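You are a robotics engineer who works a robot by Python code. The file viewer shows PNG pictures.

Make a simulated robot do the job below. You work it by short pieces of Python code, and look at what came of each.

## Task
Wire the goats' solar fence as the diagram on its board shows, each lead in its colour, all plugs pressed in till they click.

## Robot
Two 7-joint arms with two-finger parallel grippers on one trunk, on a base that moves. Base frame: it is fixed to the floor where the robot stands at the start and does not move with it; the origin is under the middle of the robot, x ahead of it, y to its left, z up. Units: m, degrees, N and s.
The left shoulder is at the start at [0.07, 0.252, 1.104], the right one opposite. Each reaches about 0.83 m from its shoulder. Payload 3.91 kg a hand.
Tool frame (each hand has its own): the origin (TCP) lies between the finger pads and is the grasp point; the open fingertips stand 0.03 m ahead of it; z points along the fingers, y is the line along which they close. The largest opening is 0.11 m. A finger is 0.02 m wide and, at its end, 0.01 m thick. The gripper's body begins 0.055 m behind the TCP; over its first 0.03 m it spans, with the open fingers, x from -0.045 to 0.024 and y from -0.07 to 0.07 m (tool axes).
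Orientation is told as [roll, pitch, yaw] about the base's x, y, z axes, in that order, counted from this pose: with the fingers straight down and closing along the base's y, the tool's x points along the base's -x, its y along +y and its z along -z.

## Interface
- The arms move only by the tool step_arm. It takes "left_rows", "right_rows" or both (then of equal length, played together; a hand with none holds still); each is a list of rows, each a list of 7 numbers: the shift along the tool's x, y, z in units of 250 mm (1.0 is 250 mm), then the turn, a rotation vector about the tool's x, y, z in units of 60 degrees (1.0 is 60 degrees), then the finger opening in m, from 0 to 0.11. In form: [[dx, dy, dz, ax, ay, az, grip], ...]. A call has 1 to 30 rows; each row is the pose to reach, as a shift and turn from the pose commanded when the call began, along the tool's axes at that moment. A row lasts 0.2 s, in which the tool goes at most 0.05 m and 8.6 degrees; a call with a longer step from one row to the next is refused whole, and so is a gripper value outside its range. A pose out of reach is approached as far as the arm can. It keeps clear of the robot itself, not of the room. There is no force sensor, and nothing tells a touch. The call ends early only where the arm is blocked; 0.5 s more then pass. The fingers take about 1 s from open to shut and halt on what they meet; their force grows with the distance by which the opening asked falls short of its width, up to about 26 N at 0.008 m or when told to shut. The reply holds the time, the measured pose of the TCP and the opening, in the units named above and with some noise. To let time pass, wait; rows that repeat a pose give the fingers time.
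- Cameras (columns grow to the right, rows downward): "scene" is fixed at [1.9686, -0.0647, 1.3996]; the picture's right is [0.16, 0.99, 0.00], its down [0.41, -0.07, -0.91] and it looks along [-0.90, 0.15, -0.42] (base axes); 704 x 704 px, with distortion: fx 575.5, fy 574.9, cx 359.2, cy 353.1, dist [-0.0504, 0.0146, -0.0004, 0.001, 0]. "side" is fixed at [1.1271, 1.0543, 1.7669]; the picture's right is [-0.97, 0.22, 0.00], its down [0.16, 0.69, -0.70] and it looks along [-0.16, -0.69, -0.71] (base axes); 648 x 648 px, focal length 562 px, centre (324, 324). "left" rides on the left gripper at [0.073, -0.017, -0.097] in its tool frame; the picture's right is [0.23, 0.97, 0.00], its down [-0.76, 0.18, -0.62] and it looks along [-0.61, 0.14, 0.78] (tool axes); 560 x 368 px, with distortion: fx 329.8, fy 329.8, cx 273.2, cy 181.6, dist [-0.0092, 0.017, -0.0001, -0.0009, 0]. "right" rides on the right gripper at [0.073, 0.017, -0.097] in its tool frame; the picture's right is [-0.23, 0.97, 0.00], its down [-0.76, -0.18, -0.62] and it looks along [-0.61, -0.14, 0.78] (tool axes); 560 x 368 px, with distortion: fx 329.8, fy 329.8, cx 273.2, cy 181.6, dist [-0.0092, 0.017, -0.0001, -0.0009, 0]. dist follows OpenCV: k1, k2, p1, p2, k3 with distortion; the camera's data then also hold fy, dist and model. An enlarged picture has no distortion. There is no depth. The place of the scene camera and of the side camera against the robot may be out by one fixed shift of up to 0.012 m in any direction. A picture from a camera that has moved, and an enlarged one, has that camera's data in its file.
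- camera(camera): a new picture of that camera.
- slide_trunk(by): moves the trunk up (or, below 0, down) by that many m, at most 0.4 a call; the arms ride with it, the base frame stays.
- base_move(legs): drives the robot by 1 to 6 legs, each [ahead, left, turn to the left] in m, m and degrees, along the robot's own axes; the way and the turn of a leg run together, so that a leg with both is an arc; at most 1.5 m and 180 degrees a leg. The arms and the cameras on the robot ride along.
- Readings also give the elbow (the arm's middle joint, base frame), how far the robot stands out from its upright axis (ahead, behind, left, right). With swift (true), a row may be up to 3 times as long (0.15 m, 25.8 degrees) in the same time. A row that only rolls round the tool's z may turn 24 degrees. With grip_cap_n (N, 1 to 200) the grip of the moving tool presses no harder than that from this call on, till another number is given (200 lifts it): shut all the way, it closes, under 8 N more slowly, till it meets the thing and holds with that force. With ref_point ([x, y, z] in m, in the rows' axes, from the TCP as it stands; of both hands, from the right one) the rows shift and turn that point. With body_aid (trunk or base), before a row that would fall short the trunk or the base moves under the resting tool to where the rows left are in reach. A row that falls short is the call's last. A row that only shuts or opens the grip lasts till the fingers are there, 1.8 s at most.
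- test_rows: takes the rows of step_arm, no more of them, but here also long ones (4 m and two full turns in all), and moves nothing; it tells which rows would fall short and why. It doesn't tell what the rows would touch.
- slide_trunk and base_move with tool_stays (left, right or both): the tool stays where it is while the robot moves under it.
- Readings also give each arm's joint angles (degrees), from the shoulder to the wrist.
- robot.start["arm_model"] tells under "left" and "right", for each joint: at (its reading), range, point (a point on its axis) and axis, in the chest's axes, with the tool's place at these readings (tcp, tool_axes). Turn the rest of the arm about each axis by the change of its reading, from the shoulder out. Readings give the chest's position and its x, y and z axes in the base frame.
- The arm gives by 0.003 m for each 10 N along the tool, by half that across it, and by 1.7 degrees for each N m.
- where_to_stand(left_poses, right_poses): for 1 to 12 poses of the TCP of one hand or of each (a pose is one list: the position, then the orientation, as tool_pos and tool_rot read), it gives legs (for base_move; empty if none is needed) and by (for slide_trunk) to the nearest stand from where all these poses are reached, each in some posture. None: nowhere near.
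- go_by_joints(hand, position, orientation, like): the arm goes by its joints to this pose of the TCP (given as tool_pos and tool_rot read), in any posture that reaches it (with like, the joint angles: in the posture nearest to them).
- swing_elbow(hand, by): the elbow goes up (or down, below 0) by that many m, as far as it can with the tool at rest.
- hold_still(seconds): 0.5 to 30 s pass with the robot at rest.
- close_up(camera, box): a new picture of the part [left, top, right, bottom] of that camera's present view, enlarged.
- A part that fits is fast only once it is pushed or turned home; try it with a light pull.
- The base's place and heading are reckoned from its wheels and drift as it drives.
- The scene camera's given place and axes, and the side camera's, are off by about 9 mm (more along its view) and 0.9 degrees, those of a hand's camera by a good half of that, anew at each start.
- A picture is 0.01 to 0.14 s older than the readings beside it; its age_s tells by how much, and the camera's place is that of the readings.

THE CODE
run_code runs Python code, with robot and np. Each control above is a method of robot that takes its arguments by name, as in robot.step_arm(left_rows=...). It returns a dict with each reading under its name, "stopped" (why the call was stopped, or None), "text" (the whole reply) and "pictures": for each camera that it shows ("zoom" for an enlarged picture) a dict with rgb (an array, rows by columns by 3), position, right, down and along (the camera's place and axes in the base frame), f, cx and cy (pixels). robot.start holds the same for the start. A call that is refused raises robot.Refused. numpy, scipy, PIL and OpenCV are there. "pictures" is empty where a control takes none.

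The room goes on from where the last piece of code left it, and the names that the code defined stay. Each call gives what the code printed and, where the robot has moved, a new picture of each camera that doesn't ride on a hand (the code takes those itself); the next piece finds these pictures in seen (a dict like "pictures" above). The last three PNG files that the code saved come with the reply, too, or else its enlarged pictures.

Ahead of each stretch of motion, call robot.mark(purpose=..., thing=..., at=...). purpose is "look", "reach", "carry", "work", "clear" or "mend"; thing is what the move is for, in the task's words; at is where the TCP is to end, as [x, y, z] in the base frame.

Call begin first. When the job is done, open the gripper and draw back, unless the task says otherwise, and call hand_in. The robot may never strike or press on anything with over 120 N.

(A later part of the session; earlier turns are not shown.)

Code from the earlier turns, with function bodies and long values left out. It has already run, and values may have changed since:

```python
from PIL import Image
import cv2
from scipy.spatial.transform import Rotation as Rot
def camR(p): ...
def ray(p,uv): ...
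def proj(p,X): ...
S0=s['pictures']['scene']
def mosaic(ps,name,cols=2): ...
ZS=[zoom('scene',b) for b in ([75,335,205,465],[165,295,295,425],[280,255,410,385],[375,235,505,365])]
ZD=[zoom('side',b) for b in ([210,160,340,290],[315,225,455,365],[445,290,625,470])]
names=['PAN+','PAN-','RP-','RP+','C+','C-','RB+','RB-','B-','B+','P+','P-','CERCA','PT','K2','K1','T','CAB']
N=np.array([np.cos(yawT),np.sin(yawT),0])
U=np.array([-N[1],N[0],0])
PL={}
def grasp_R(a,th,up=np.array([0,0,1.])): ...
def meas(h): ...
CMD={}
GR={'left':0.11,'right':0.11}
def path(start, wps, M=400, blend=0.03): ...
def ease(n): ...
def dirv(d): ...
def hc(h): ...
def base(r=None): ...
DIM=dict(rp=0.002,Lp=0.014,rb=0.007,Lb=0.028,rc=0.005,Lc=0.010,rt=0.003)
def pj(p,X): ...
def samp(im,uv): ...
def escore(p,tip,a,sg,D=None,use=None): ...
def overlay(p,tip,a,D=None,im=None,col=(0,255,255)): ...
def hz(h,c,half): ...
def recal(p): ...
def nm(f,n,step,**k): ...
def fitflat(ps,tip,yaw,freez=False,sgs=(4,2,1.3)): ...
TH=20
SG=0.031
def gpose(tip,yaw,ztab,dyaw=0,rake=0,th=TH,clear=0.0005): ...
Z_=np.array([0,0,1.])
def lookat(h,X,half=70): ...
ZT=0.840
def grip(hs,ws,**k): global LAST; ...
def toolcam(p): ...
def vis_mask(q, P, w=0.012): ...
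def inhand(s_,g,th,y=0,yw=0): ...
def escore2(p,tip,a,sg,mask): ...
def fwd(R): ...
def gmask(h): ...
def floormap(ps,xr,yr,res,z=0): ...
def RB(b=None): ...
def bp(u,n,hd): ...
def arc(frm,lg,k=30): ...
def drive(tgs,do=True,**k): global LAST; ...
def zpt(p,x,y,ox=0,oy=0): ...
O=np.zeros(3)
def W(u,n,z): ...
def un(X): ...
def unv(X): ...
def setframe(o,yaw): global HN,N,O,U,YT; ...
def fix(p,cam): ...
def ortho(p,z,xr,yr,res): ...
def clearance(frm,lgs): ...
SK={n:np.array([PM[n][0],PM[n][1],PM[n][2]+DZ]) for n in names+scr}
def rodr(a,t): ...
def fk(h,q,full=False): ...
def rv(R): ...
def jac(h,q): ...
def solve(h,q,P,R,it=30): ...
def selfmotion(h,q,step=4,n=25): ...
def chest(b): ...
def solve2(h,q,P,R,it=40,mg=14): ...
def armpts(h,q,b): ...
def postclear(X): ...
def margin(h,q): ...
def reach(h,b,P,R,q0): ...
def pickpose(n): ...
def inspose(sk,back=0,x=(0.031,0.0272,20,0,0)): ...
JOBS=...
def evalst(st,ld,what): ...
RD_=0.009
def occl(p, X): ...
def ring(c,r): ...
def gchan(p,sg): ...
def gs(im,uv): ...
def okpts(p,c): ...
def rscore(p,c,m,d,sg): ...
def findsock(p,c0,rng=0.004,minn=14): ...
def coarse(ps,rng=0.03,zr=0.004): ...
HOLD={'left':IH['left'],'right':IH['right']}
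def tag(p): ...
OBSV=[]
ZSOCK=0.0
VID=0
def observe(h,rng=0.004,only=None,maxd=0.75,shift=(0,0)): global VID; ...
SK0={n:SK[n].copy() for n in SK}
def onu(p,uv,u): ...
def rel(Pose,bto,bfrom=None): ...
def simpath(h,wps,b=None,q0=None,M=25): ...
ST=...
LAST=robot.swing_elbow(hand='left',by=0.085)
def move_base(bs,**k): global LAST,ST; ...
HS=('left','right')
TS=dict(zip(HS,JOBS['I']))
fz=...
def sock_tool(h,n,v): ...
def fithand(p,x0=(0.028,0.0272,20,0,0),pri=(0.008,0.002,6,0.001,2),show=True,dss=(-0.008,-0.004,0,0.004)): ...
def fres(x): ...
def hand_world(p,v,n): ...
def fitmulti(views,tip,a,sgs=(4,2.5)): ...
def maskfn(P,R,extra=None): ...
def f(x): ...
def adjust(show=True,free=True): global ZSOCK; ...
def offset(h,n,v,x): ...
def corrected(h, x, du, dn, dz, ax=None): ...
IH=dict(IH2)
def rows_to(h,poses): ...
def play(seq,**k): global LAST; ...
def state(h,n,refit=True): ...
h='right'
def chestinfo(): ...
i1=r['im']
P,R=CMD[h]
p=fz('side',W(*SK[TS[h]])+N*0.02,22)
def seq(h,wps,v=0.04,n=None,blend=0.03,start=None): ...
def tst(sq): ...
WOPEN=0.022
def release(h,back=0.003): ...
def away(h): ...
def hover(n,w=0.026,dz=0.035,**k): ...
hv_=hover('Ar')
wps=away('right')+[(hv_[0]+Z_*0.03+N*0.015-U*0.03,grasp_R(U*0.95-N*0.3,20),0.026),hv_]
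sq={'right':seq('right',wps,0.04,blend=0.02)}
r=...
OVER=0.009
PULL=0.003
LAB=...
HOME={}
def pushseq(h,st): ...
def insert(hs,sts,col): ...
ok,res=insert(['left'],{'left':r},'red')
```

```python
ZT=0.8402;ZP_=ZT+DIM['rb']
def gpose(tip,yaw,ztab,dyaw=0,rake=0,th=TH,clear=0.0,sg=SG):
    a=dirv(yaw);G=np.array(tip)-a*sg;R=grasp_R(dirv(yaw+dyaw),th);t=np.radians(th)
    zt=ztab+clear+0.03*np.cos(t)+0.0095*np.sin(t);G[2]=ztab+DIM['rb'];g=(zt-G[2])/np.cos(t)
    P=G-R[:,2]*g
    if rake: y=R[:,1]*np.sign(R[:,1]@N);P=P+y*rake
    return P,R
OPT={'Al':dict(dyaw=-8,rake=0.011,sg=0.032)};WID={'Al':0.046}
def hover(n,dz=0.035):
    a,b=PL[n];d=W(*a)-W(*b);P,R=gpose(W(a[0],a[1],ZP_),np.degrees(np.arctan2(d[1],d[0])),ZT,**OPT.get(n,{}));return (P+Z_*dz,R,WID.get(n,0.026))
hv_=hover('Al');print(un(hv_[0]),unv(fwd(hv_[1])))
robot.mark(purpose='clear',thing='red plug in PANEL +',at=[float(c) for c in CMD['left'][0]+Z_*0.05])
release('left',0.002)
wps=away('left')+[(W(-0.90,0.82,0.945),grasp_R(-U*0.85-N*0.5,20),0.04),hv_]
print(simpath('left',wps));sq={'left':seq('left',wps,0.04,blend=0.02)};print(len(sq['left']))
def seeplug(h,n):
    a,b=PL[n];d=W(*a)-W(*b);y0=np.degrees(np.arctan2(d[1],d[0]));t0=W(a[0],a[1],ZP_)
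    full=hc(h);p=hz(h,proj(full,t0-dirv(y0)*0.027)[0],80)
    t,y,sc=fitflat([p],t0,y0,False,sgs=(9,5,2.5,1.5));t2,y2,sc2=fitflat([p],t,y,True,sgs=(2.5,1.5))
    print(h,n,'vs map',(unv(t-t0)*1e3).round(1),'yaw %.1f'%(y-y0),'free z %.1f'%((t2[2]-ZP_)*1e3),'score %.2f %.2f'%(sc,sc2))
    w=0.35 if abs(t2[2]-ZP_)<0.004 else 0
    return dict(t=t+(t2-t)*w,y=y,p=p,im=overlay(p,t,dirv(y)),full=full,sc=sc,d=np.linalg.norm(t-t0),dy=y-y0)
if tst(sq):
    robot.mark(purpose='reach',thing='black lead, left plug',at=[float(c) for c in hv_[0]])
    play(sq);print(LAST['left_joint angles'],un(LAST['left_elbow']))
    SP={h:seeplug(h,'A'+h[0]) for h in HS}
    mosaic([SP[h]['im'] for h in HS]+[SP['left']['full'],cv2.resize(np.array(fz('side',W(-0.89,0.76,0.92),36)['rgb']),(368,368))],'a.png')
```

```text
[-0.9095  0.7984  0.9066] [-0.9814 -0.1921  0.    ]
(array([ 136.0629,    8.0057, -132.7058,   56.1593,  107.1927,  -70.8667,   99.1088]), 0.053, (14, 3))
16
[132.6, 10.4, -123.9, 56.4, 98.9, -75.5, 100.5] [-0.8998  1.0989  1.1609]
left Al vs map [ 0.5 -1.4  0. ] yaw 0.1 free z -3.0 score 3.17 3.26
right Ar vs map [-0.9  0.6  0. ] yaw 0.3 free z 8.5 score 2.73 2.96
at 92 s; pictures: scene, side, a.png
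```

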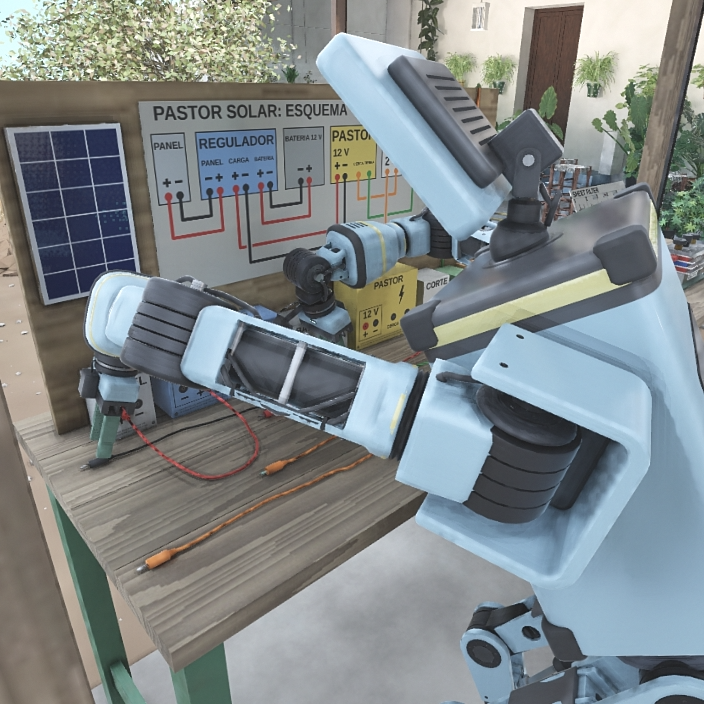

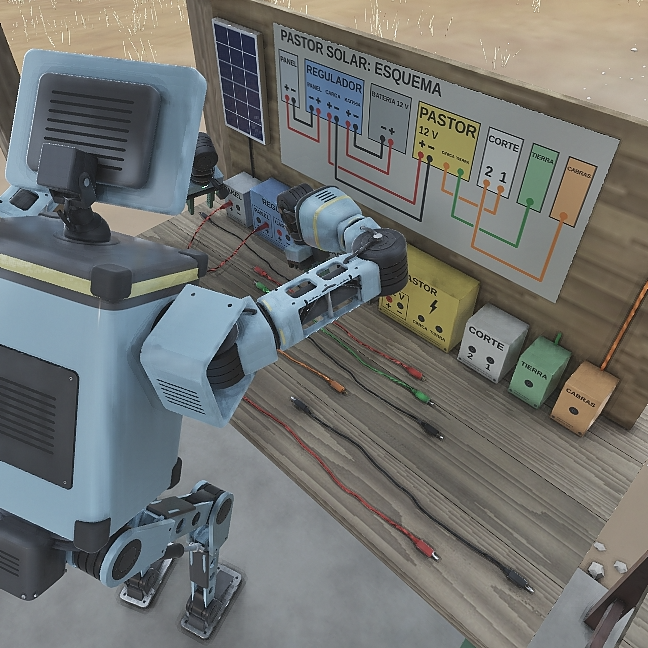

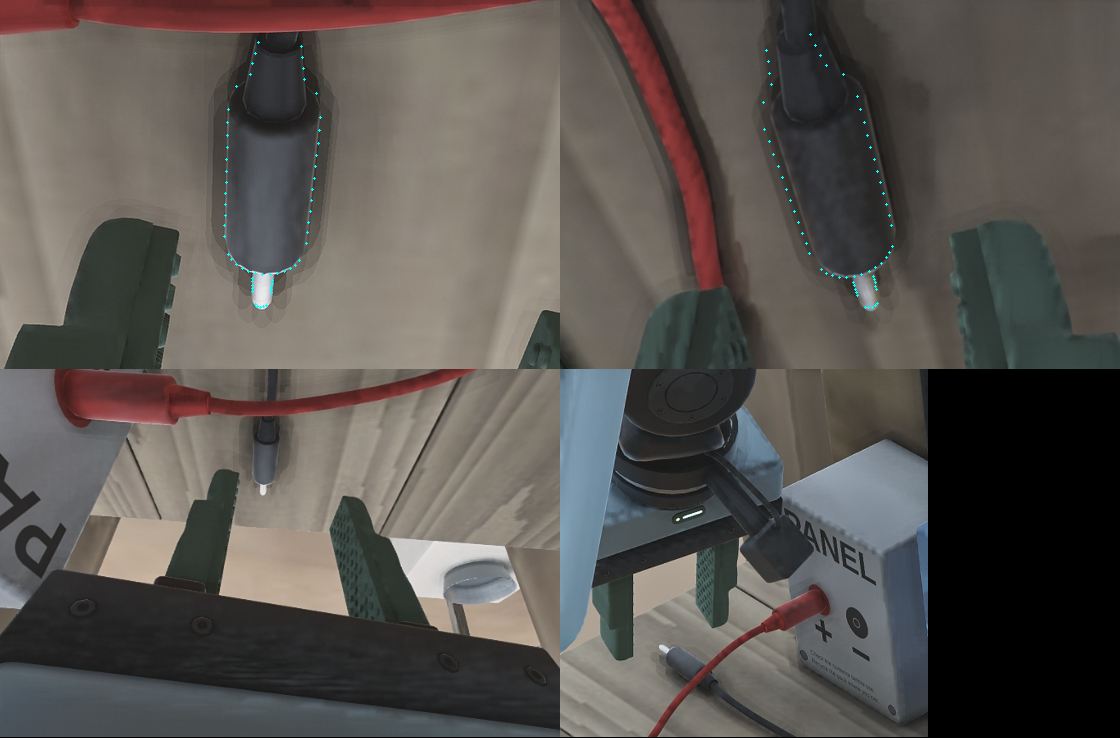

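```python
def smooth(p,sg):
    k='_sn%.1f'%sg
    if k not in p:
        I=np.log(cv2.GaussianBlur(np.array(p['rgb']).astype(np.float32),(0,0),0.7)+6);F=np.stack([I.mean(2)*14,(I[...,0]-I[...,1])*80,(I[...,2]-I[...,1])*80],2).astype(np.float32)
        p[k]=cv2.GaussianBlur(F,(0,0),sg)
    return p[k]
def seeplug(h,n):
    a,b=PL[n];d=W(*a)-W(*b);y0=np.degrees(np.arctan2(d[1],d[0]));t0=W(a[0],a[1],ZP_)
    full=hc(h);p=hz(h,proj(full,t0-dirv(y0)*0.027)[0],80)
    t,y,sc=fitflat([p],t0,y0,False,sgs=(9,5,2.5,1.5));t2,y2,sc2=fitflat([p],t,y,True,sgs=(2.5,1.5))
    print(h,n,'vs map',(unv(t-t0)*1e3).round(1),'yaw %.1f'%(y-y0),'free z %.1f'%((t2[2]-ZP_)*1e3),'score %.2f %.2f'%(sc,sc2))
    return dict(t=t,y=y,p=p,im=overlay(p,t,dirv(y)),full=full,sc=sc,d=np.linalg.norm(t-t0),dy=y-y0)
def onTable(h,sg=SG):
    p=hz(h,(278,140),80);P,R=p['tool'];ax=np.degrees(np.arcsin(np.clip(-R[2,0]*0+R[2,0]*-1,-1,1)))
    g=(P[2]-ZP_)/-R[2,2];th=np.degrees(np.arctan2(-R[2,0],-R[2,2]))
    x,im=fithand(p,(sg,g,th,0,0),(0.004,0.0007,1.0,0.0003,0.7),dss=(-0.004,0,0.002));print('  g from height %.1f'%(g*1e3),'w',LAST[h+'_grip_width']);IH[h]=x;HOLD[h]=x;return im
def pick(ld,SP,thing):
    sq={}
    for h in HS:
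        n=ld+h[0];P,R=gpose(SP[h]['t'],SP[h]['y'],ZT,**OPT.get(n,{}));Pm,Rm=SP[h]['p']['tool'];dP=CMD[h][0]-Pm;dP[2]*=0.6
        w=WID.get(n,0.026);sq[h]=seq(h,[(P+dP+Z_*0.016,R,w),(P+dP,R,w)],n=4,blend=0.004)
    robot.mark(purpose='reach',thing=thing,at=[float(c) for c in sq['left'][-1][0]])
    play(sq)
    dz={h:(meas(h)[0][2]-(ZT+0.03*np.cos(np.radians(TH))+0.0095*np.sin(np.radians(TH))))*1e3 for h in HS};print('height error',dz)
    if max(dz.values())>3.5: return None
    play({h:[(CMD[h][0]-Z_*np.clip(dz[h]-0.5,0,2)*0.6e-3,CMD[h][1],w) for w in([0.028] if max(GR.values())>0.035 and GR[h]>0.035 else [GR[h]]*(max(GR.values())>0.035))+[0.017,0.0,0.0,0.0]] for h in HS})
    return [onTable(h) for h in HS]
SP={h:seeplug(h,'A'+h[0]) for h in HS}
if all(SP[h]['d']<0.004 and abs(SP[h]['dy'])<4 for h in HS):
    ims=pick('A',SP,'plugs of a black lead')
    mosaic([SP[h]['im'] for h in HS]+(ims or []),'a.png')
```

```text
left Al vs map [ 0.5 -1.3  0. ] yaw 0.7 free z 1.5 score 2.54 2.55
right Ar vs map [-0.9  0.8  0. ] yaw -1.8 free z 1.1 score 2.42 2.43
height error {'left': np.float64(1.5562266433546412), 'right': np.float64(1.832035056977488)}
left s,g,th,y,yaw [29.8 26.4 20.  -0.4 -0.2] tip [-28.   -0.5  36.6] score 2.51
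  g from height 26.0 w 0.0116
right s,g,th,y,yaw [29.  28.9 19.8  0.1  0.5] tip [-27.3   0.3  38.7] score 2.55
  g from height 28.7 w 0.0117
at 96 s; pictures: scene, side, a.png
```

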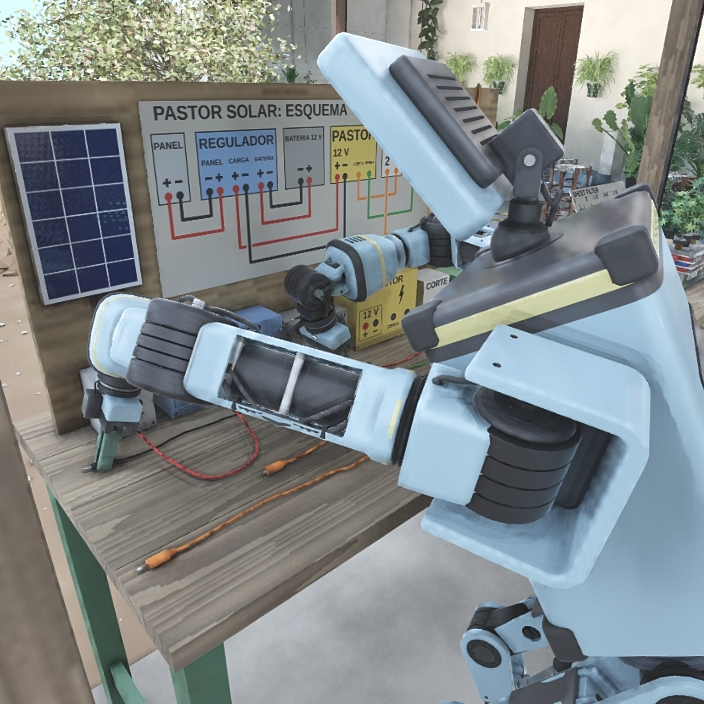

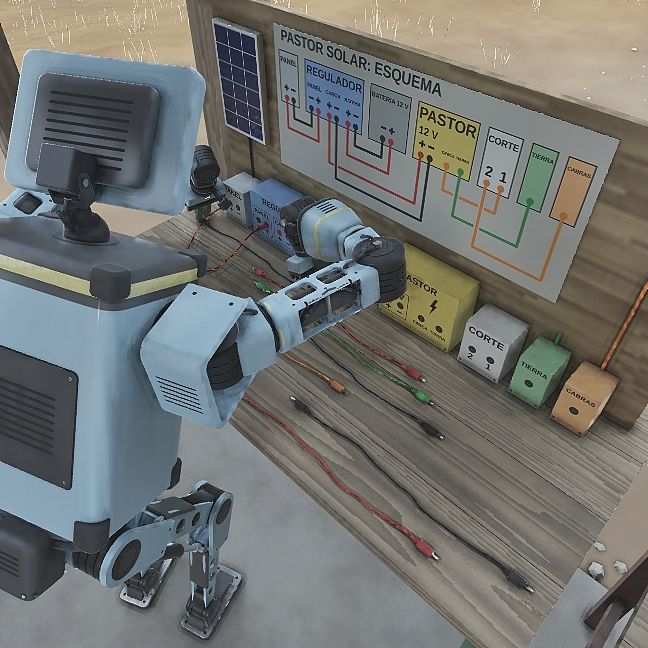

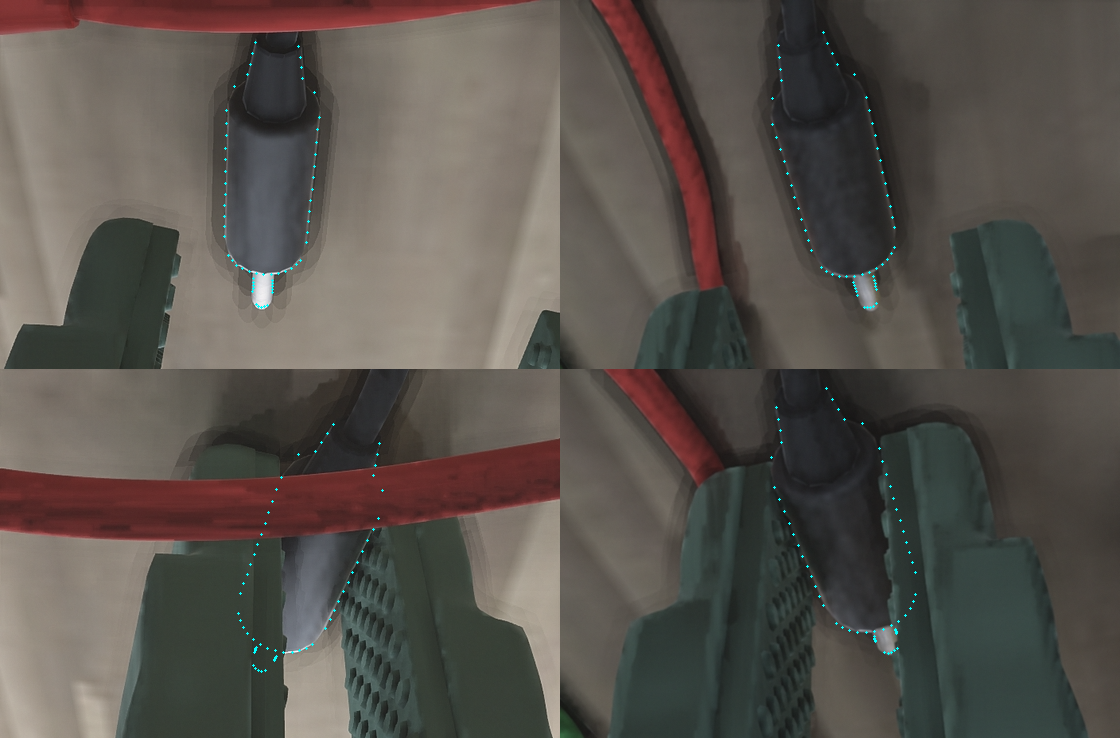

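```python
def Ry(yaw,th=20): return grasp_R(-N*np.cos(np.radians(yaw))-U*np.sin(np.radians(yaw)),th)
TS=dict(zip(HS,JOBS['A']))
def pre(h,back=0.006):
    P,R=inspose(TS[h],DIM['Lp']+back,IH[h]);return (P,R,0.0)
wl=[(CMD['left'][0]+Z_*0.045+N*0.012+U*0.004,CMD['left'][1],0),(W(-0.895,0.90,0.945),Ry(72),0),(W(-0.87,1.02,0.96),Ry(55),0),(W(-0.87,0.98,1.02),Ry(30,24),0),(W(-0.885,0.83,0.985),Ry(5),0)]
pr=pre('right')
wr=[(CMD['right'][0]+Z_*0.045+N*0.005-U*0.004,CMD['right'][1],0),(W(-0.445,0.885,0.945),Ry(-78),0),(W(-0.44,0.965,0.96),Ry(-60),0),(W(-0.55,0.92,1.02),Ry(-28,24),0),(W(-0.735,0.82,0.955),Ry(-2),0)]
print(simpath('left',wl),simpath('right',wr+[pr]))
def seq2(plan,v=0.04,blend=0.03):
    # both hands pass their k-th waypoints together
    hs=list(plan);K=len(plan[hs[0]]);S={h:[(CMD[h][0],CMD[h][1],GR[h])]+plan[h] for h in hs};L=[0]
    for i in range(1,K+1): L.append(L[-1]+max([1e-4]+[max(np.linalg.norm(S[h][i][0]-S[h][i-1][0]),np.linalg.norm(rv(S[h][i][1]@S[h][i-1][1].T))*0.30) for h in hs]))
    L=np.array(L);M=500;t=np.linspace(0,L[-1],M);n=1
    while L[-1]*ease(n)[1]>v:n+=1
    from scipy.spatial.transform import Slerp
    k=int(min(M//4,blend/(L[-1]/M)));out={}
    def sm(A):
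        if k==0:return A
        B=np.r_[2*A[0]-A[k:0:-1],A,2*A[-1]-A[-2:-k-2:-1]];return np.array([np.convolve(B[:,j],np.ones(2*k+1)/(2*k+1),'valid') for j in range(A.shape[1])]).T
    for h in hs:
        P=sm(np.array([np.interp(t,L,[w[0][j] for w in S[h]]) for j in range(3)]).T);Q=Slerp(L,Rot.from_matrix(np.array([w[1] for w in S[h]])))(np.clip(t,0,L[-1])).as_quat()
        for i in range(1,M):
            if Q[i]@Q[i-1]<0:Q[i]*=-1
        Q=sm(Q);G=np.interp(t,L,[w[2] for w in S[h]]);ii=ease(n)[0]*(M-1);I=lambda A,x:np.array([np.interp(x,np.arange(M),A[:,j]) for j in range(A.shape[1])])
        out[h]=[(I(P,x),Rot.from_quat(I(Q,x)).as_matrix(),float(np.interp(x,np.arange(M),G))) for x in ii]
    return out
sq=seq2({'left':wl+[wl[-1]],'right':wr+[pr]},0.042,0.025);print(len(sq['left']),tst(sq))
print([round(float(np.linalg.norm(a[0]-b[0])),2) for a,b in zip(sq['left'],sq['right'])],np.linalg.norm(CMD['left'][0]-CMD['right'][0]))
```

```text
(array([ 140.497 ,   30.3226, -112.6862,   82.388 ,   98.5257,  -64.3096,   33.737 ]), 0.022, (14, 1)) (array([ 125.3717,   -3.3614, -101.4568,   57.2834,  -98.4525,   80.6485,  -96.2627]), 0.336, (14, 6))
19 True
[0.47, 0.46, 0.46, 0.45, 0.45, 0.44, 0.43, 0.41, 0.39, 0.36, 0.34, 0.31, 0.27, 0.24, 0.21, 0.18, 0.16, 0.16, 0.16] 0.4704128966051294
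at 96 s; pictures: scene, side
```

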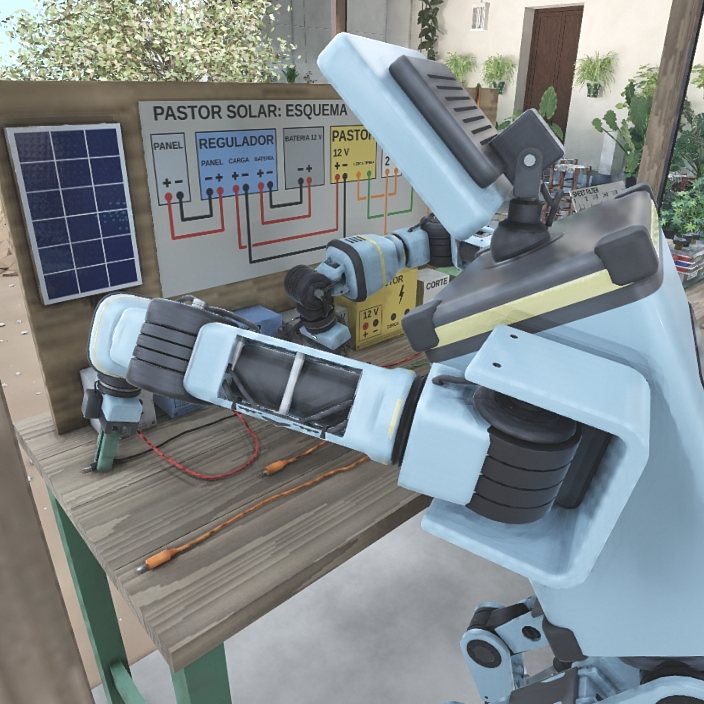

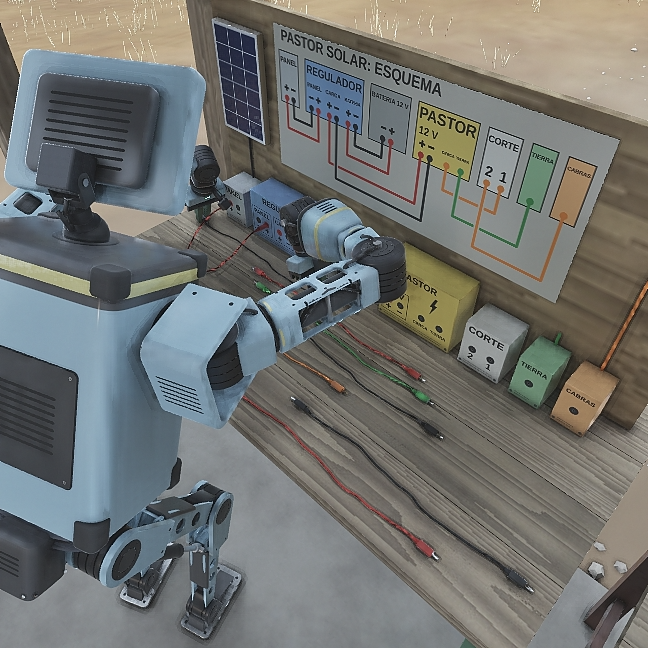

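```python
def simseq(sq,b=None,q0=None,verbose=False):
    b=base() if b is None else b;cp,cr=chest(b);out={};A={}
    for h,v in sq.items():
        q=np.array(LAST[h+'_joint angles'] if q0 is None else q0[h],float);pcs=[];mg=(99,0);A[h]=[]
        for p,r,g in v:
            q,e=solve2(h,q,cr.T@(p-cp),cr.T@r,10);X=armpts(h,q,b)[0];pcs.append(round(float(postclear(X)),3));mg=min(mg,margin(h,q));A[h].append(np.r_[X[8:],[p-r[:,2]*d for d in(0.06,0.1,0.14)]])
        out[h]=q;print(h,'post',pcs if verbose and h=='left' else min(pcs),'margin',round(float(mg[0])),mg[1],'q',q.round())
    if len(A)==2: print('arms apart',round(min(np.linalg.norm(a[:,None]-c[None],axis=2).min() for a,c in zip(A['left'],A['right'])),3))
    return out
wl=[(CMD['left'][0]+Z_*0.045+N*0.012+U*0.004,CMD['left'][1],0),(W(-0.885,0.90,0.95),Ry(75),0),(W(-0.835,1.02,0.965),Ry(62),0),(W(-0.84,0.96,1.02),Ry(45,24),0),(W(-0.875,0.82,0.995),Ry(15),0),(W(-0.878,0.80,0.985),Ry(10),0)]
wr=[(CMD['right'][0]+Z_*0.045+N*0.005-U*0.004,CMD['right'][1],0),(W(-0.435,0.885,0.945),Ry(-78),0),(W(-0.405,0.955,0.96),Ry(-62),0),(W(-0.50,0.92,1.02),Ry(-32,24),0),(W(-0.715,0.815,0.955),Ry(-3),0),pr]
sq=seq2({'left':wl,'right':wr},0.042,0.025);print(len(sq['left']),tst(sq));simseq(sq,verbose=True)
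print([round(float(np.linalg.norm(a[0]-b[0])),2) for a,b in zip(sq['left'],sq['right'])])
```

```text
20 True
left post [0.108, 0.097, 0.074, 0.055, 0.042, 0.037, 0.039, 0.042, 0.043, 0.043, 0.044, 0.042, 0.037, 0.034, 0.032, 0.033, 0.037, 0.043, 0.047, 0.049] margin 14 1 q [ 139.   24. -112.   74.   99.  -66.   36.]
right post 0.35 margin 14 6 q [ 126.   -3. -102.   57.  -98.   80.  -96.]
arms apart 0.13
[0.47, 0.46, 0.46, 0.45, 0.45, 0.44, 0.44, 0.43, 0.4, 0.38, 0.36, 0.33, 0.3, 0.27, 0.24, 0.21, 0.18, 0.16, 0.15, 0.15]
at 96 s; pictures: scene, side
```

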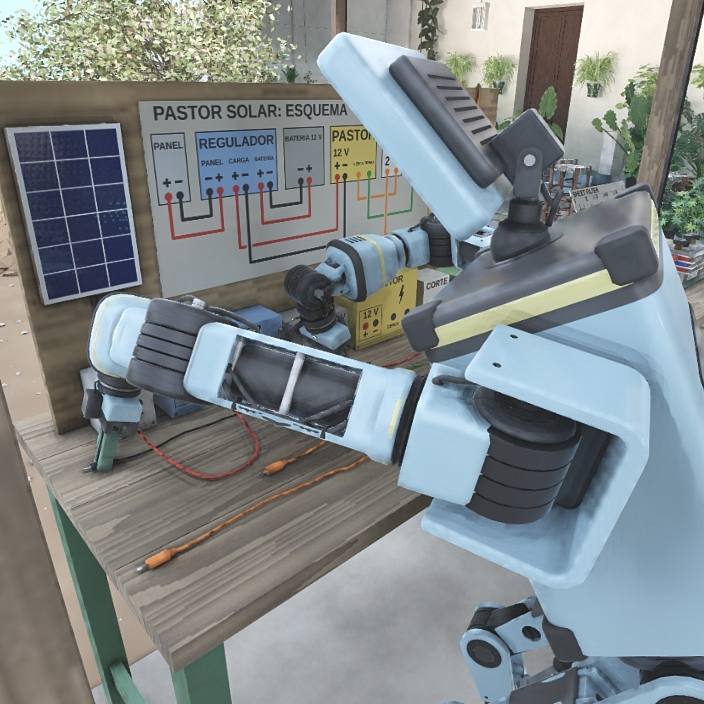

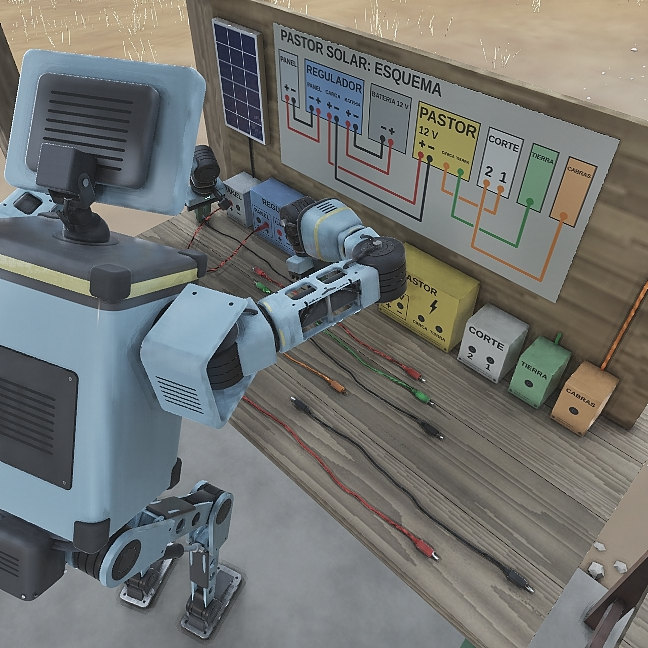

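```python
SC=fix(S0,'scene');e=[]
for uv in((3,385),(45,545),(92,700)):
    o_,d=ray(SC,uv);e.append(un(o_+d*(1.168-un(o_)[1])/(d@N)));print(e[-1])
if max(x[0] for x in e)<-1.066:
    robot.mark(purpose='carry',thing='black lead to PANEL - and REGULADOR PANEL -',at=[float(c) for c in pr[0]])
    play(sq);print(LAST['left_joint angles'],un(LAST['left_elbow']),postclear(armpts('left',LAST['left_joint angles'],base())[0]))
    def refit(h):
        p=tag(hz(h,(278,140),80));x0=IH[h].copy();x0[3]=-0.0001;x0[4]=0
        x,im=fithand(p,x0,(0.003,0.0012,2,0.00012,0.4),dss=(-0.001,0.001));IH[h]=x;HOLD[h]=x;return im
    ims=[refit(h) for h in HS]
    r=state('right',TS['right'])
    mosaic(ims+[r['im'],cv2.resize(np.array(fz('side',W(*SK['RP-'])+N*0.02,22)['rgb']),(368,368))],'a.png')
```

```text
[-1.073   1.168   1.1904]
[-1.0756  1.168   1.0386]
[-1.0757  1.168   0.8336]
[136.8, 24.9, -107.7, 74.3, 95.7, -68.5, 37.6] [-0.9673  1.1567  1.1819] 0.04676755554915085
left s,g,th,y,yaw [30.7 27.4 18.  -0.2  0.3] tip [-29.2  -0.   36.9] score 3.11
right s,g,th,y,yaw [29.3 29.1 19.6 -0.   0.2] tip [-27.6   0.   38.9] score 2.76
right RP- off [ 0.1 -5.9  0.6] gap 19.3 axis [0.001 0.004] inhand [29.2 29.1 19.7 -0.1  0.2] socks 5 w 0.0117
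at 101 s; pictures: scene, side, a.png
```

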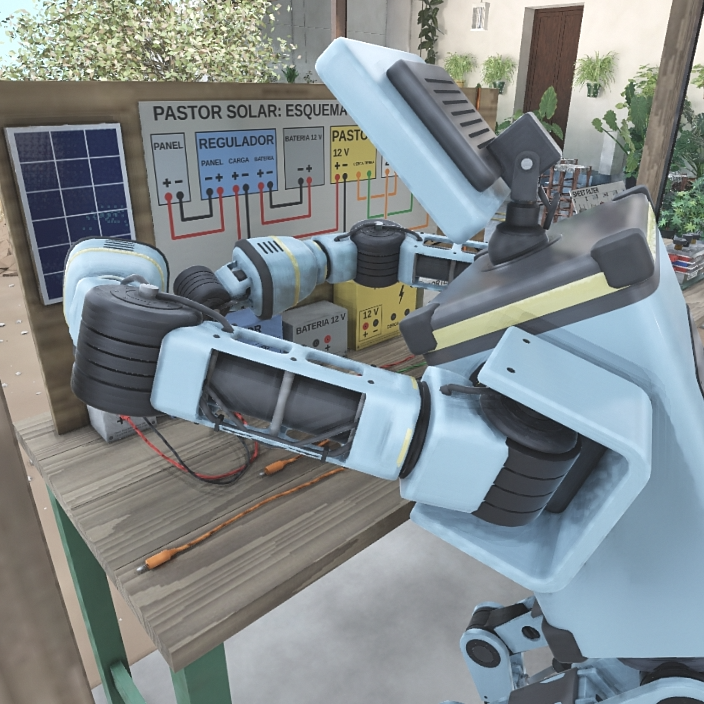

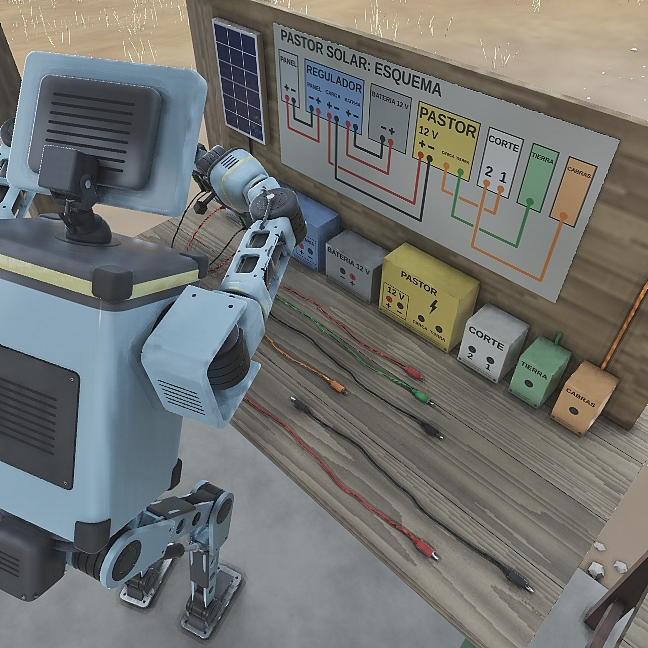

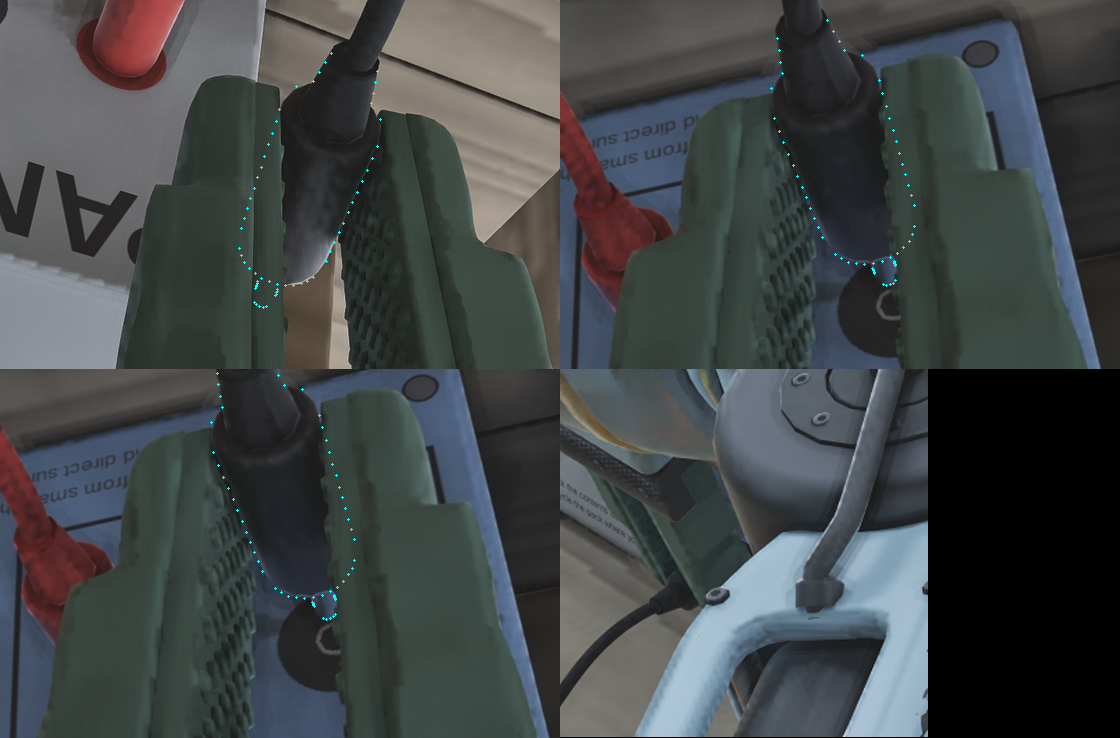

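```python
DONE={'PAN+','RP+'}
_occl0=occl
def occl(p,X):
    o=_occl0(p,X);C=p['position']
    for n in DONE:
        c=W(*SK[n]);t=np.linspace(0.002,0.08,40)[:,None,None];d=C-X;d/=np.linalg.norm(d,axis=1)[:,None];Y=X[None]+d[None]*t-c;s_=Y@N;r=np.linalg.norm(Y-s_[...,None]*N,axis=2)
        o=o|((r<0.0075)&(s_<0.042)).any(0)
    return o
_obs0=observe
def observe(h,rng=0.004,only=None,maxd=0.75,shift=(0,0)):
    return _obs0(h,rng,[n for n in(only or names) if n not in DONE],maxd,shift)
OBSV[:]=[o for o in OBSV if not(o['v']==r['v'] and o['n'] in DONE)]
r=state('right',TS['right'])
ok,res=insert(['right'],{'right':r},'black');print(ok)
mosaic([res['right']['im'],cv2.resize(np.array(fz('side',W(*SK['RP-'])+N*0.02,22)['rgb']),(368,368))],'a.png')
```

```text
right RP- off [ 0.1 -5.9  0.6] gap 19.3 axis [0.001 0.005] inhand [29.2 29.1 19.6 -0.1  0.1] socks 4 w 0.0117
right RP- off [-0.1 12.3  0.4] gap 1.1 axis [-0.001 -0.043] inhand [28.4 29.1 21.2 -0.1 -0.1] socks 3 w 0.0117
right RP- off [ 0.  12.8 -0.2] gap 0.6 axis [-0.    -0.012] inhand [29.1 28.9 20.5  0.  -0. ] socks 4 w 0.0117
chest [-3.2 -1.9 -1.9] base [-0.4872  1.3645  0.    ] give {'left': [2.6, 0.5, 1.0], 'right': [-0.5, -0.8, -1.1]}
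True
at 104 s; pictures: scene, side, a.png
```

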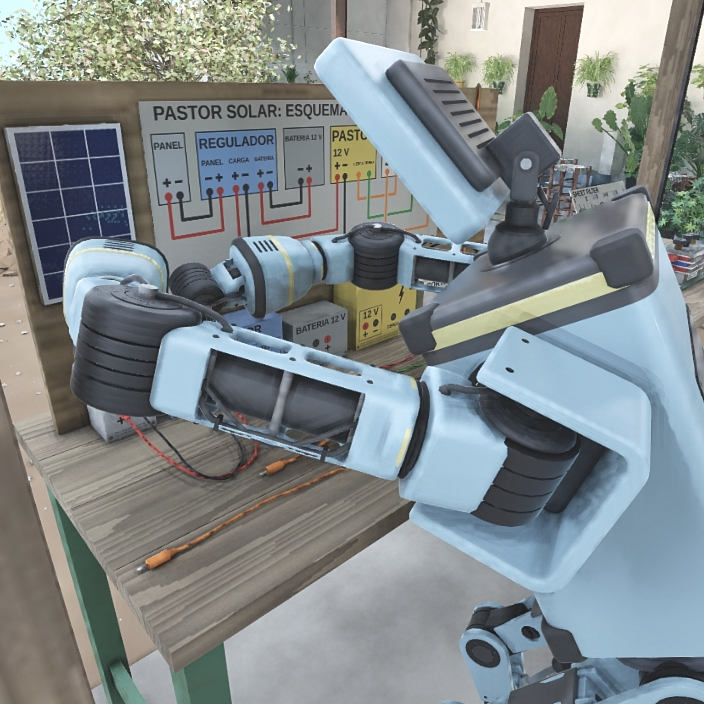

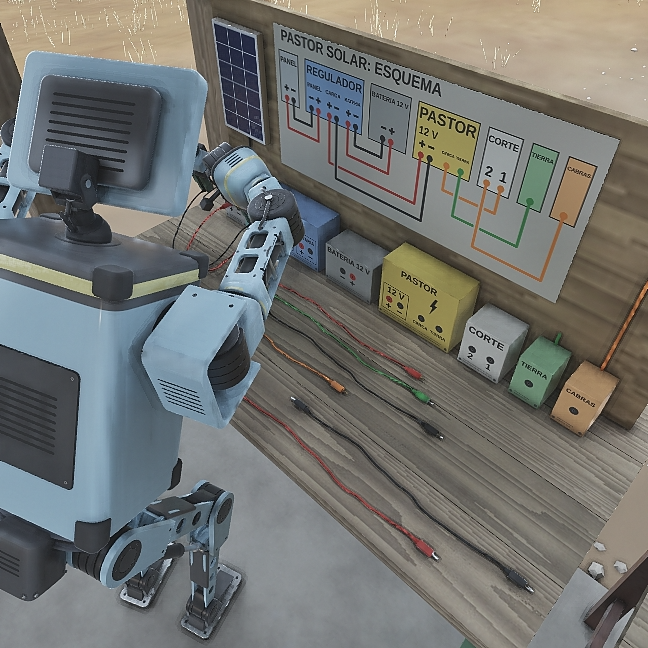

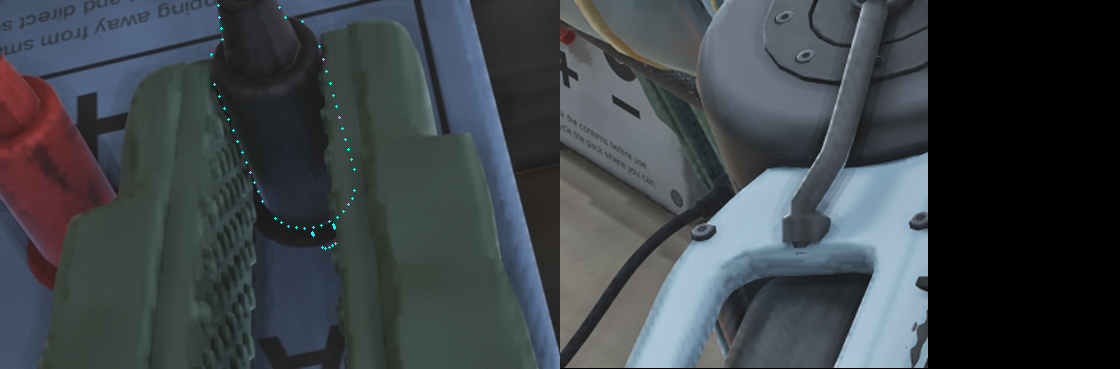

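```python
robot.mark(purpose='clear',thing='black plug in REGULADOR PANEL -',at=[float(c) for c in CMD['right'][0]+Z_*0.05])
release('right',0.0025);DONE.add('RP-')
S2=bp(-0.40,1.43,180)
def via(n,bs,back,dz=0.11):
    P,R,w=hover(n,dz);P2,R2=rel((P+N*back,R),bs);return (P2,R2,w)
vr=via('Br',S2,0.13);print(un(vr[0]))
aw=away('right');pl_=pre('left');L=CMD['left']
wr=aw+[(W(-0.60,0.835,0.99),Ry(-30),0.026),vr]
wl=[(L[0],L[1],0),(L[0],L[1],0),(W(-0.835,0.80,0.96),Ry(2),0),pl_]
sq=seq2({'left':wl,'right':wr},0.04,0.02);print(len(sq['left']));simseq(sq)
if tst(sq):
    robot.mark(purpose='carry',thing='black plug to PANEL -',at=[float(c) for c in pl_[0]])
    play(sq);r=state('left',TS['left'])
    def seatpic(ns,cam='side',half=20):
        ims=[]
        for n in ns:
            p=fz(cam,W(*SK[n])+N*0.02,half);ims.append(cv2.resize(overlay(p,W(*SK0[n])-N*DIM['Lp'],-N),(368,368),interpolation=cv2.INTER_AREA))
        return np.concatenate(ims,1)
    Image.fromarray(np.concatenate([r['im'][:368],seatpic(['RP-','PAN-'])],1)).save('a.png')
```

```text
[-0.4222  0.837   0.9816]
13
left post 0.045 margin 26 4 q [ 129.   18. -108.   69.   95.  -64.   29.]
right post 0.332 margin 14 6 q [ 140.   43. -106.  112.  -85.  101.  -25.]
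arms apart 0.129
no sockets seen
Traceback (most recent call last):
  File "code62", line 20, in <module>
    Image.fromarray(np.concatenate([r['im'][:368],seatpic(['RP-','PAN-'])],1)).save('a.png')
                                    ~^^^^^^
TypeError: 'NoneType' object is not subscriptable
at 108 s; pictures: scene, side
```

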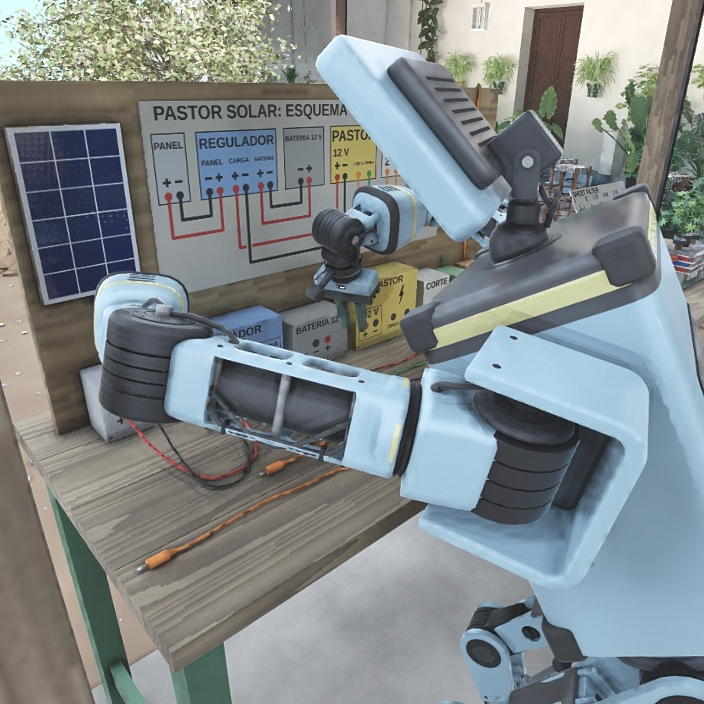

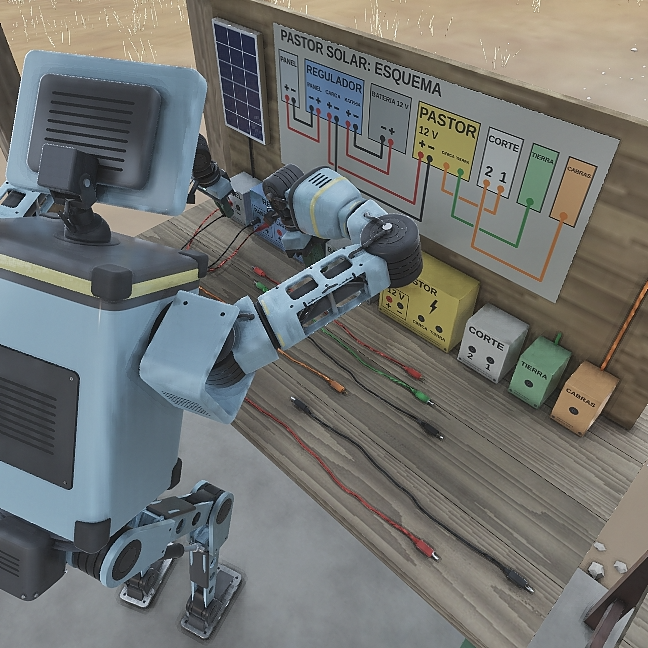

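```python
RES=0.00025
def rect(p,u0,z0,half,off=np.zeros(3)):
    k=int(round(half/RES));g=np.arange(-k,k+1)*RES;uu,zz=np.meshgrid(u0+g,z0-g);X=O+uu.reshape(-1,1)*U+SK0['T'][1]*N+zz.reshape(-1,1)*Z_+off
    uv=pj(p,X).reshape(2*k+1,2*k+1,2).astype(np.float32);h,w=p['rgb'].shape[:2]
    if uv[...,0].min()<1 or uv[...,1].min()<1 or uv[...,0].max()>w-2 or uv[...,1].max()>h-2: return None
    if '_gr' not in p: p['_gr']=np.array(p['rgb'])[...,1].astype(np.float32)
    return cv2.GaussianBlur(cv2.remap(p['_gr'],uv[...,0],uv[...,1],cv2.INTER_CUBIC),(0,0),1.3)
BOX=[(-0.887,-0.799,0.11),(-0.767,-0.519,0.14),(-0.492,-0.344,0.11),(-0.318,-0.12,0.16),(-0.093,0.005,0.11),(0.032,0.10,0.11),(0.127,0.195,0.11)]
srcS=[fix(z,'scene') for z in ZS];srcD=[fix(z,'side') for z in ZD];FEAT={};HP_=0.005
for u0,u1,hh in BOX:
    cand=[]
    for u in np.arange(u0+0.0062,u1-0.0055,0.002):
        for z in np.arange(0.8485,0.84+hh-0.008,0.002):
            if min(np.hypot(u-SK0[n][0],z-SK0[n][2]) for n in names)<0.016: continue
            for p in (srcS+srcD if u<-0.33 else srcD+srcS):
                t=rect(p,u,z,HP_)
                if t is not None: break
            if t is None: continue
            t2=cv2.GaussianBlur(t,(0,0),1.5);gy,gx=np.gradient(t2/t2.mean());e=np.linalg.eigvalsh([[np.mean(gx*gx),np.mean(gx*gy)],[np.mean(gx*gy),np.mean(gy*gy)]])[0];cand.append((e,u,z,t))
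    cand.sort(key=lambda c:-c[0]);kept=[]
    for e,u,z,t in cand:
        if e>2.5e-4 and all(max(abs(u-a),abs(z-b))>0.009 for a,b in kept): kept.append((u,z));FEAT['f%d'%len(FEAT)]=(np.array([u,SK0['T'][1],z]),t)
    print(len(kept),end=' ')
for n,(T,t) in FEAT.items(): SK0[n]=T;SK[n]=T+np.array([0,0,ZSOCK])
def observe2(h,rng=0.004,maxd=0.3,shift=(0,0)):
    found,full,zs=observe(h,rng,maxd=maxd,shift=shift);nf=0;off=Z_*ZSOCK+shift[0]*U+shift[1]*Z_;cs=np.array([[a,b] for a in(-1,0,1) for b in(-1,0,1)])*(HP_+0.0005);tiles={}
    for n,(T,t) in FEAT.items():
        c=W(*T)+off
        if np.linalg.norm(c-full['position'])>maxd or (c-full['position'])@full['along']<0.05: continue
        X=c+cs[:,:1]*U+cs[:,1:]*Z_;u=proj(full,X)
        if u[:,0].min()<6 or u[:,0].max()>554 or u[:,1].min()<6 or u[:,1].max()>362 or occl(full,X).any(): continue
        key=(int(np.clip(round(u[4,0]/140),1,3)),int(u[4,1]>125))
        if key not in tiles: tiles[key]=tag(hz(h,(key[0]*140,92+key[1]*70),140))
        p=tiles[key];im=rect(p,T[0],T[2],HP_+rng,off)
        if im is None: continue
        m=cv2.matchTemplate(im,t,cv2.TM_CCOEFF_NORMED);j,i=np.unravel_index(m.argmax(),m.shape)
        if m.max()<0.88 or min(i,j)==0 or max(i,j)==m.shape[0]-1: continue
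        di=0.5*(m[j,i-1]-m[j,i+1])/(m[j,i-1]-2*m[j,i]+m[j,i+1]);dj=0.5*(m[j-1,i]-m[j+1,i])/(m[j-1,i]-2*m[j,i]+m[j+1,i]);k=(m.shape[0]-1)/2
        Xm=c+(i+di-k)*RES*U-(j+dj-k)*RES*Z_;x=camR(p)@(Xm-p['position']);OBSV.append(dict(st=ST,v=VID,h=h,tool=p['tool'],n=n,x=x[:2]/x[2],k=20,d=np.linalg.norm(x)));found[n]=((un(Xm)-SK[n])[[0,2]]*1e3).round(1).tolist()
    return found,full
def state(h,n,refit=True,rng=0.004):
    f_,full=observe2(h,rng);v=VID
    if len(f_)<2: print('too few landmarks',f_);return None
    adjust(False,False);p=tag(hz(h,(278,145),80));x=IH[h]
    if refit: x,im=fithand(p,IH[h],(0.003,0.0006,2,0.00015,0.4),dss=(0,),show=False)
    else: im=np.array(p['rgb'])
    Xs,P,R=sock_tool(h,n,v);q=toolcam(p)
    for u in pj(q,(ring(P+R@Xs,RD_)-P)@R):cv2.circle(im,(int(round(u[0])),int(round(u[1]))),1,(255,255,0),-1)
    o_,a_=offset(h,n,v,x);print(h,n,'off',(o_*1e3).round(1),'gap %.1f'%((DIM['Lp']-o_[1])*1e3),'axis',a_[[0,2]].round(3),'inhand',(x*[1e3,1e3,1,1e3,1]).round(1),'marks',len(f_),'w',LAST[h+'_grip_width'])
    return dict(off=o_,ax=a_,x=x,im=im,v=v,gap=DIM['Lp']-o_[1],f=f_)
r=state('left',TS['left']);print(r['f']);adjust(True,False)
Image.fromarray(np.concatenate([r['im'][:368],seatpic(['RP-','PAN-'])],1)).save('a.png')
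```

```text
21 83 29 60 24 13 11 left PAN- off [-1.4 -7.3 -0. ] gap 20.7 axis [-0.007 -0.013] inhand [30.4 27.4 18.8 -0.1  0.6] marks 3 w 0.0117
{'f63': [0.8, -0.8], 'f75': [0.8, -0.8], 'f101': [0.8, -0.9]}
 rms 0.19 max 0.6 view err [1.5 1.4 1.6 1.7 1.  1.9]
at 108 s; pictures: a.png
```

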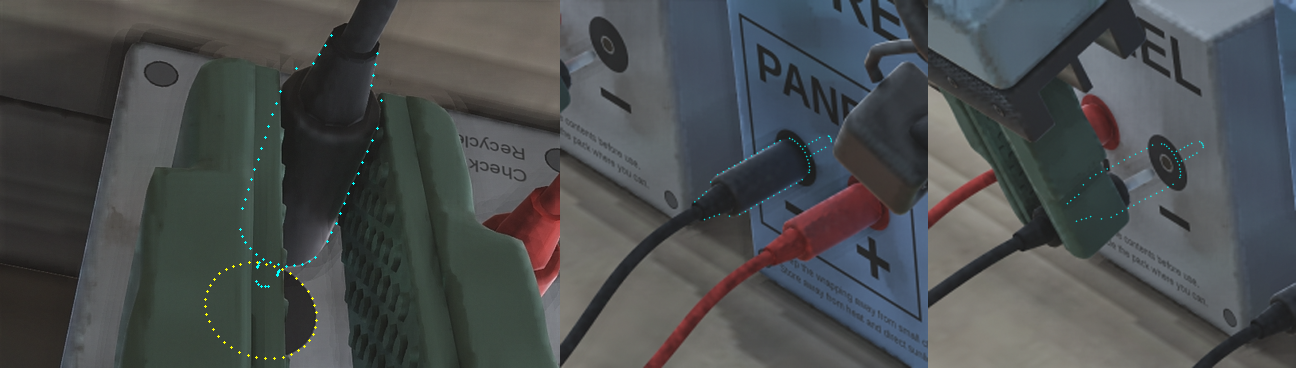

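```python
ok,res=insert(['left'],{'left':r},'black');print(ok)
Image.fromarray(np.concatenate([res['left']['im'][:368],seatpic(['PAN-'])],1)).save('a.png')
```

```text
left PAN- off [ 0.2 13.3  0. ] gap 0.1 axis [-0.001 -0.011] inhand [30.8 27.3 18.5 -0.2  0.5] marks 7 w 0.0117
left PAN- off [ 0.2 13.2 -0.2] gap 0.2 axis [-0.    0.01] inhand [30.8 27.4 18.4 -0.2  0.5] marks 7 w 0.0117
chest [-3.2 -0.9 -1.9] base [-0.4872  1.3644  0.    ] give {'left': [1.6, -1.5, 0.3], 'right': [-0.4, -1.4, 0.3]}
True
at 111 s; pictures: scene, side, a.png
```

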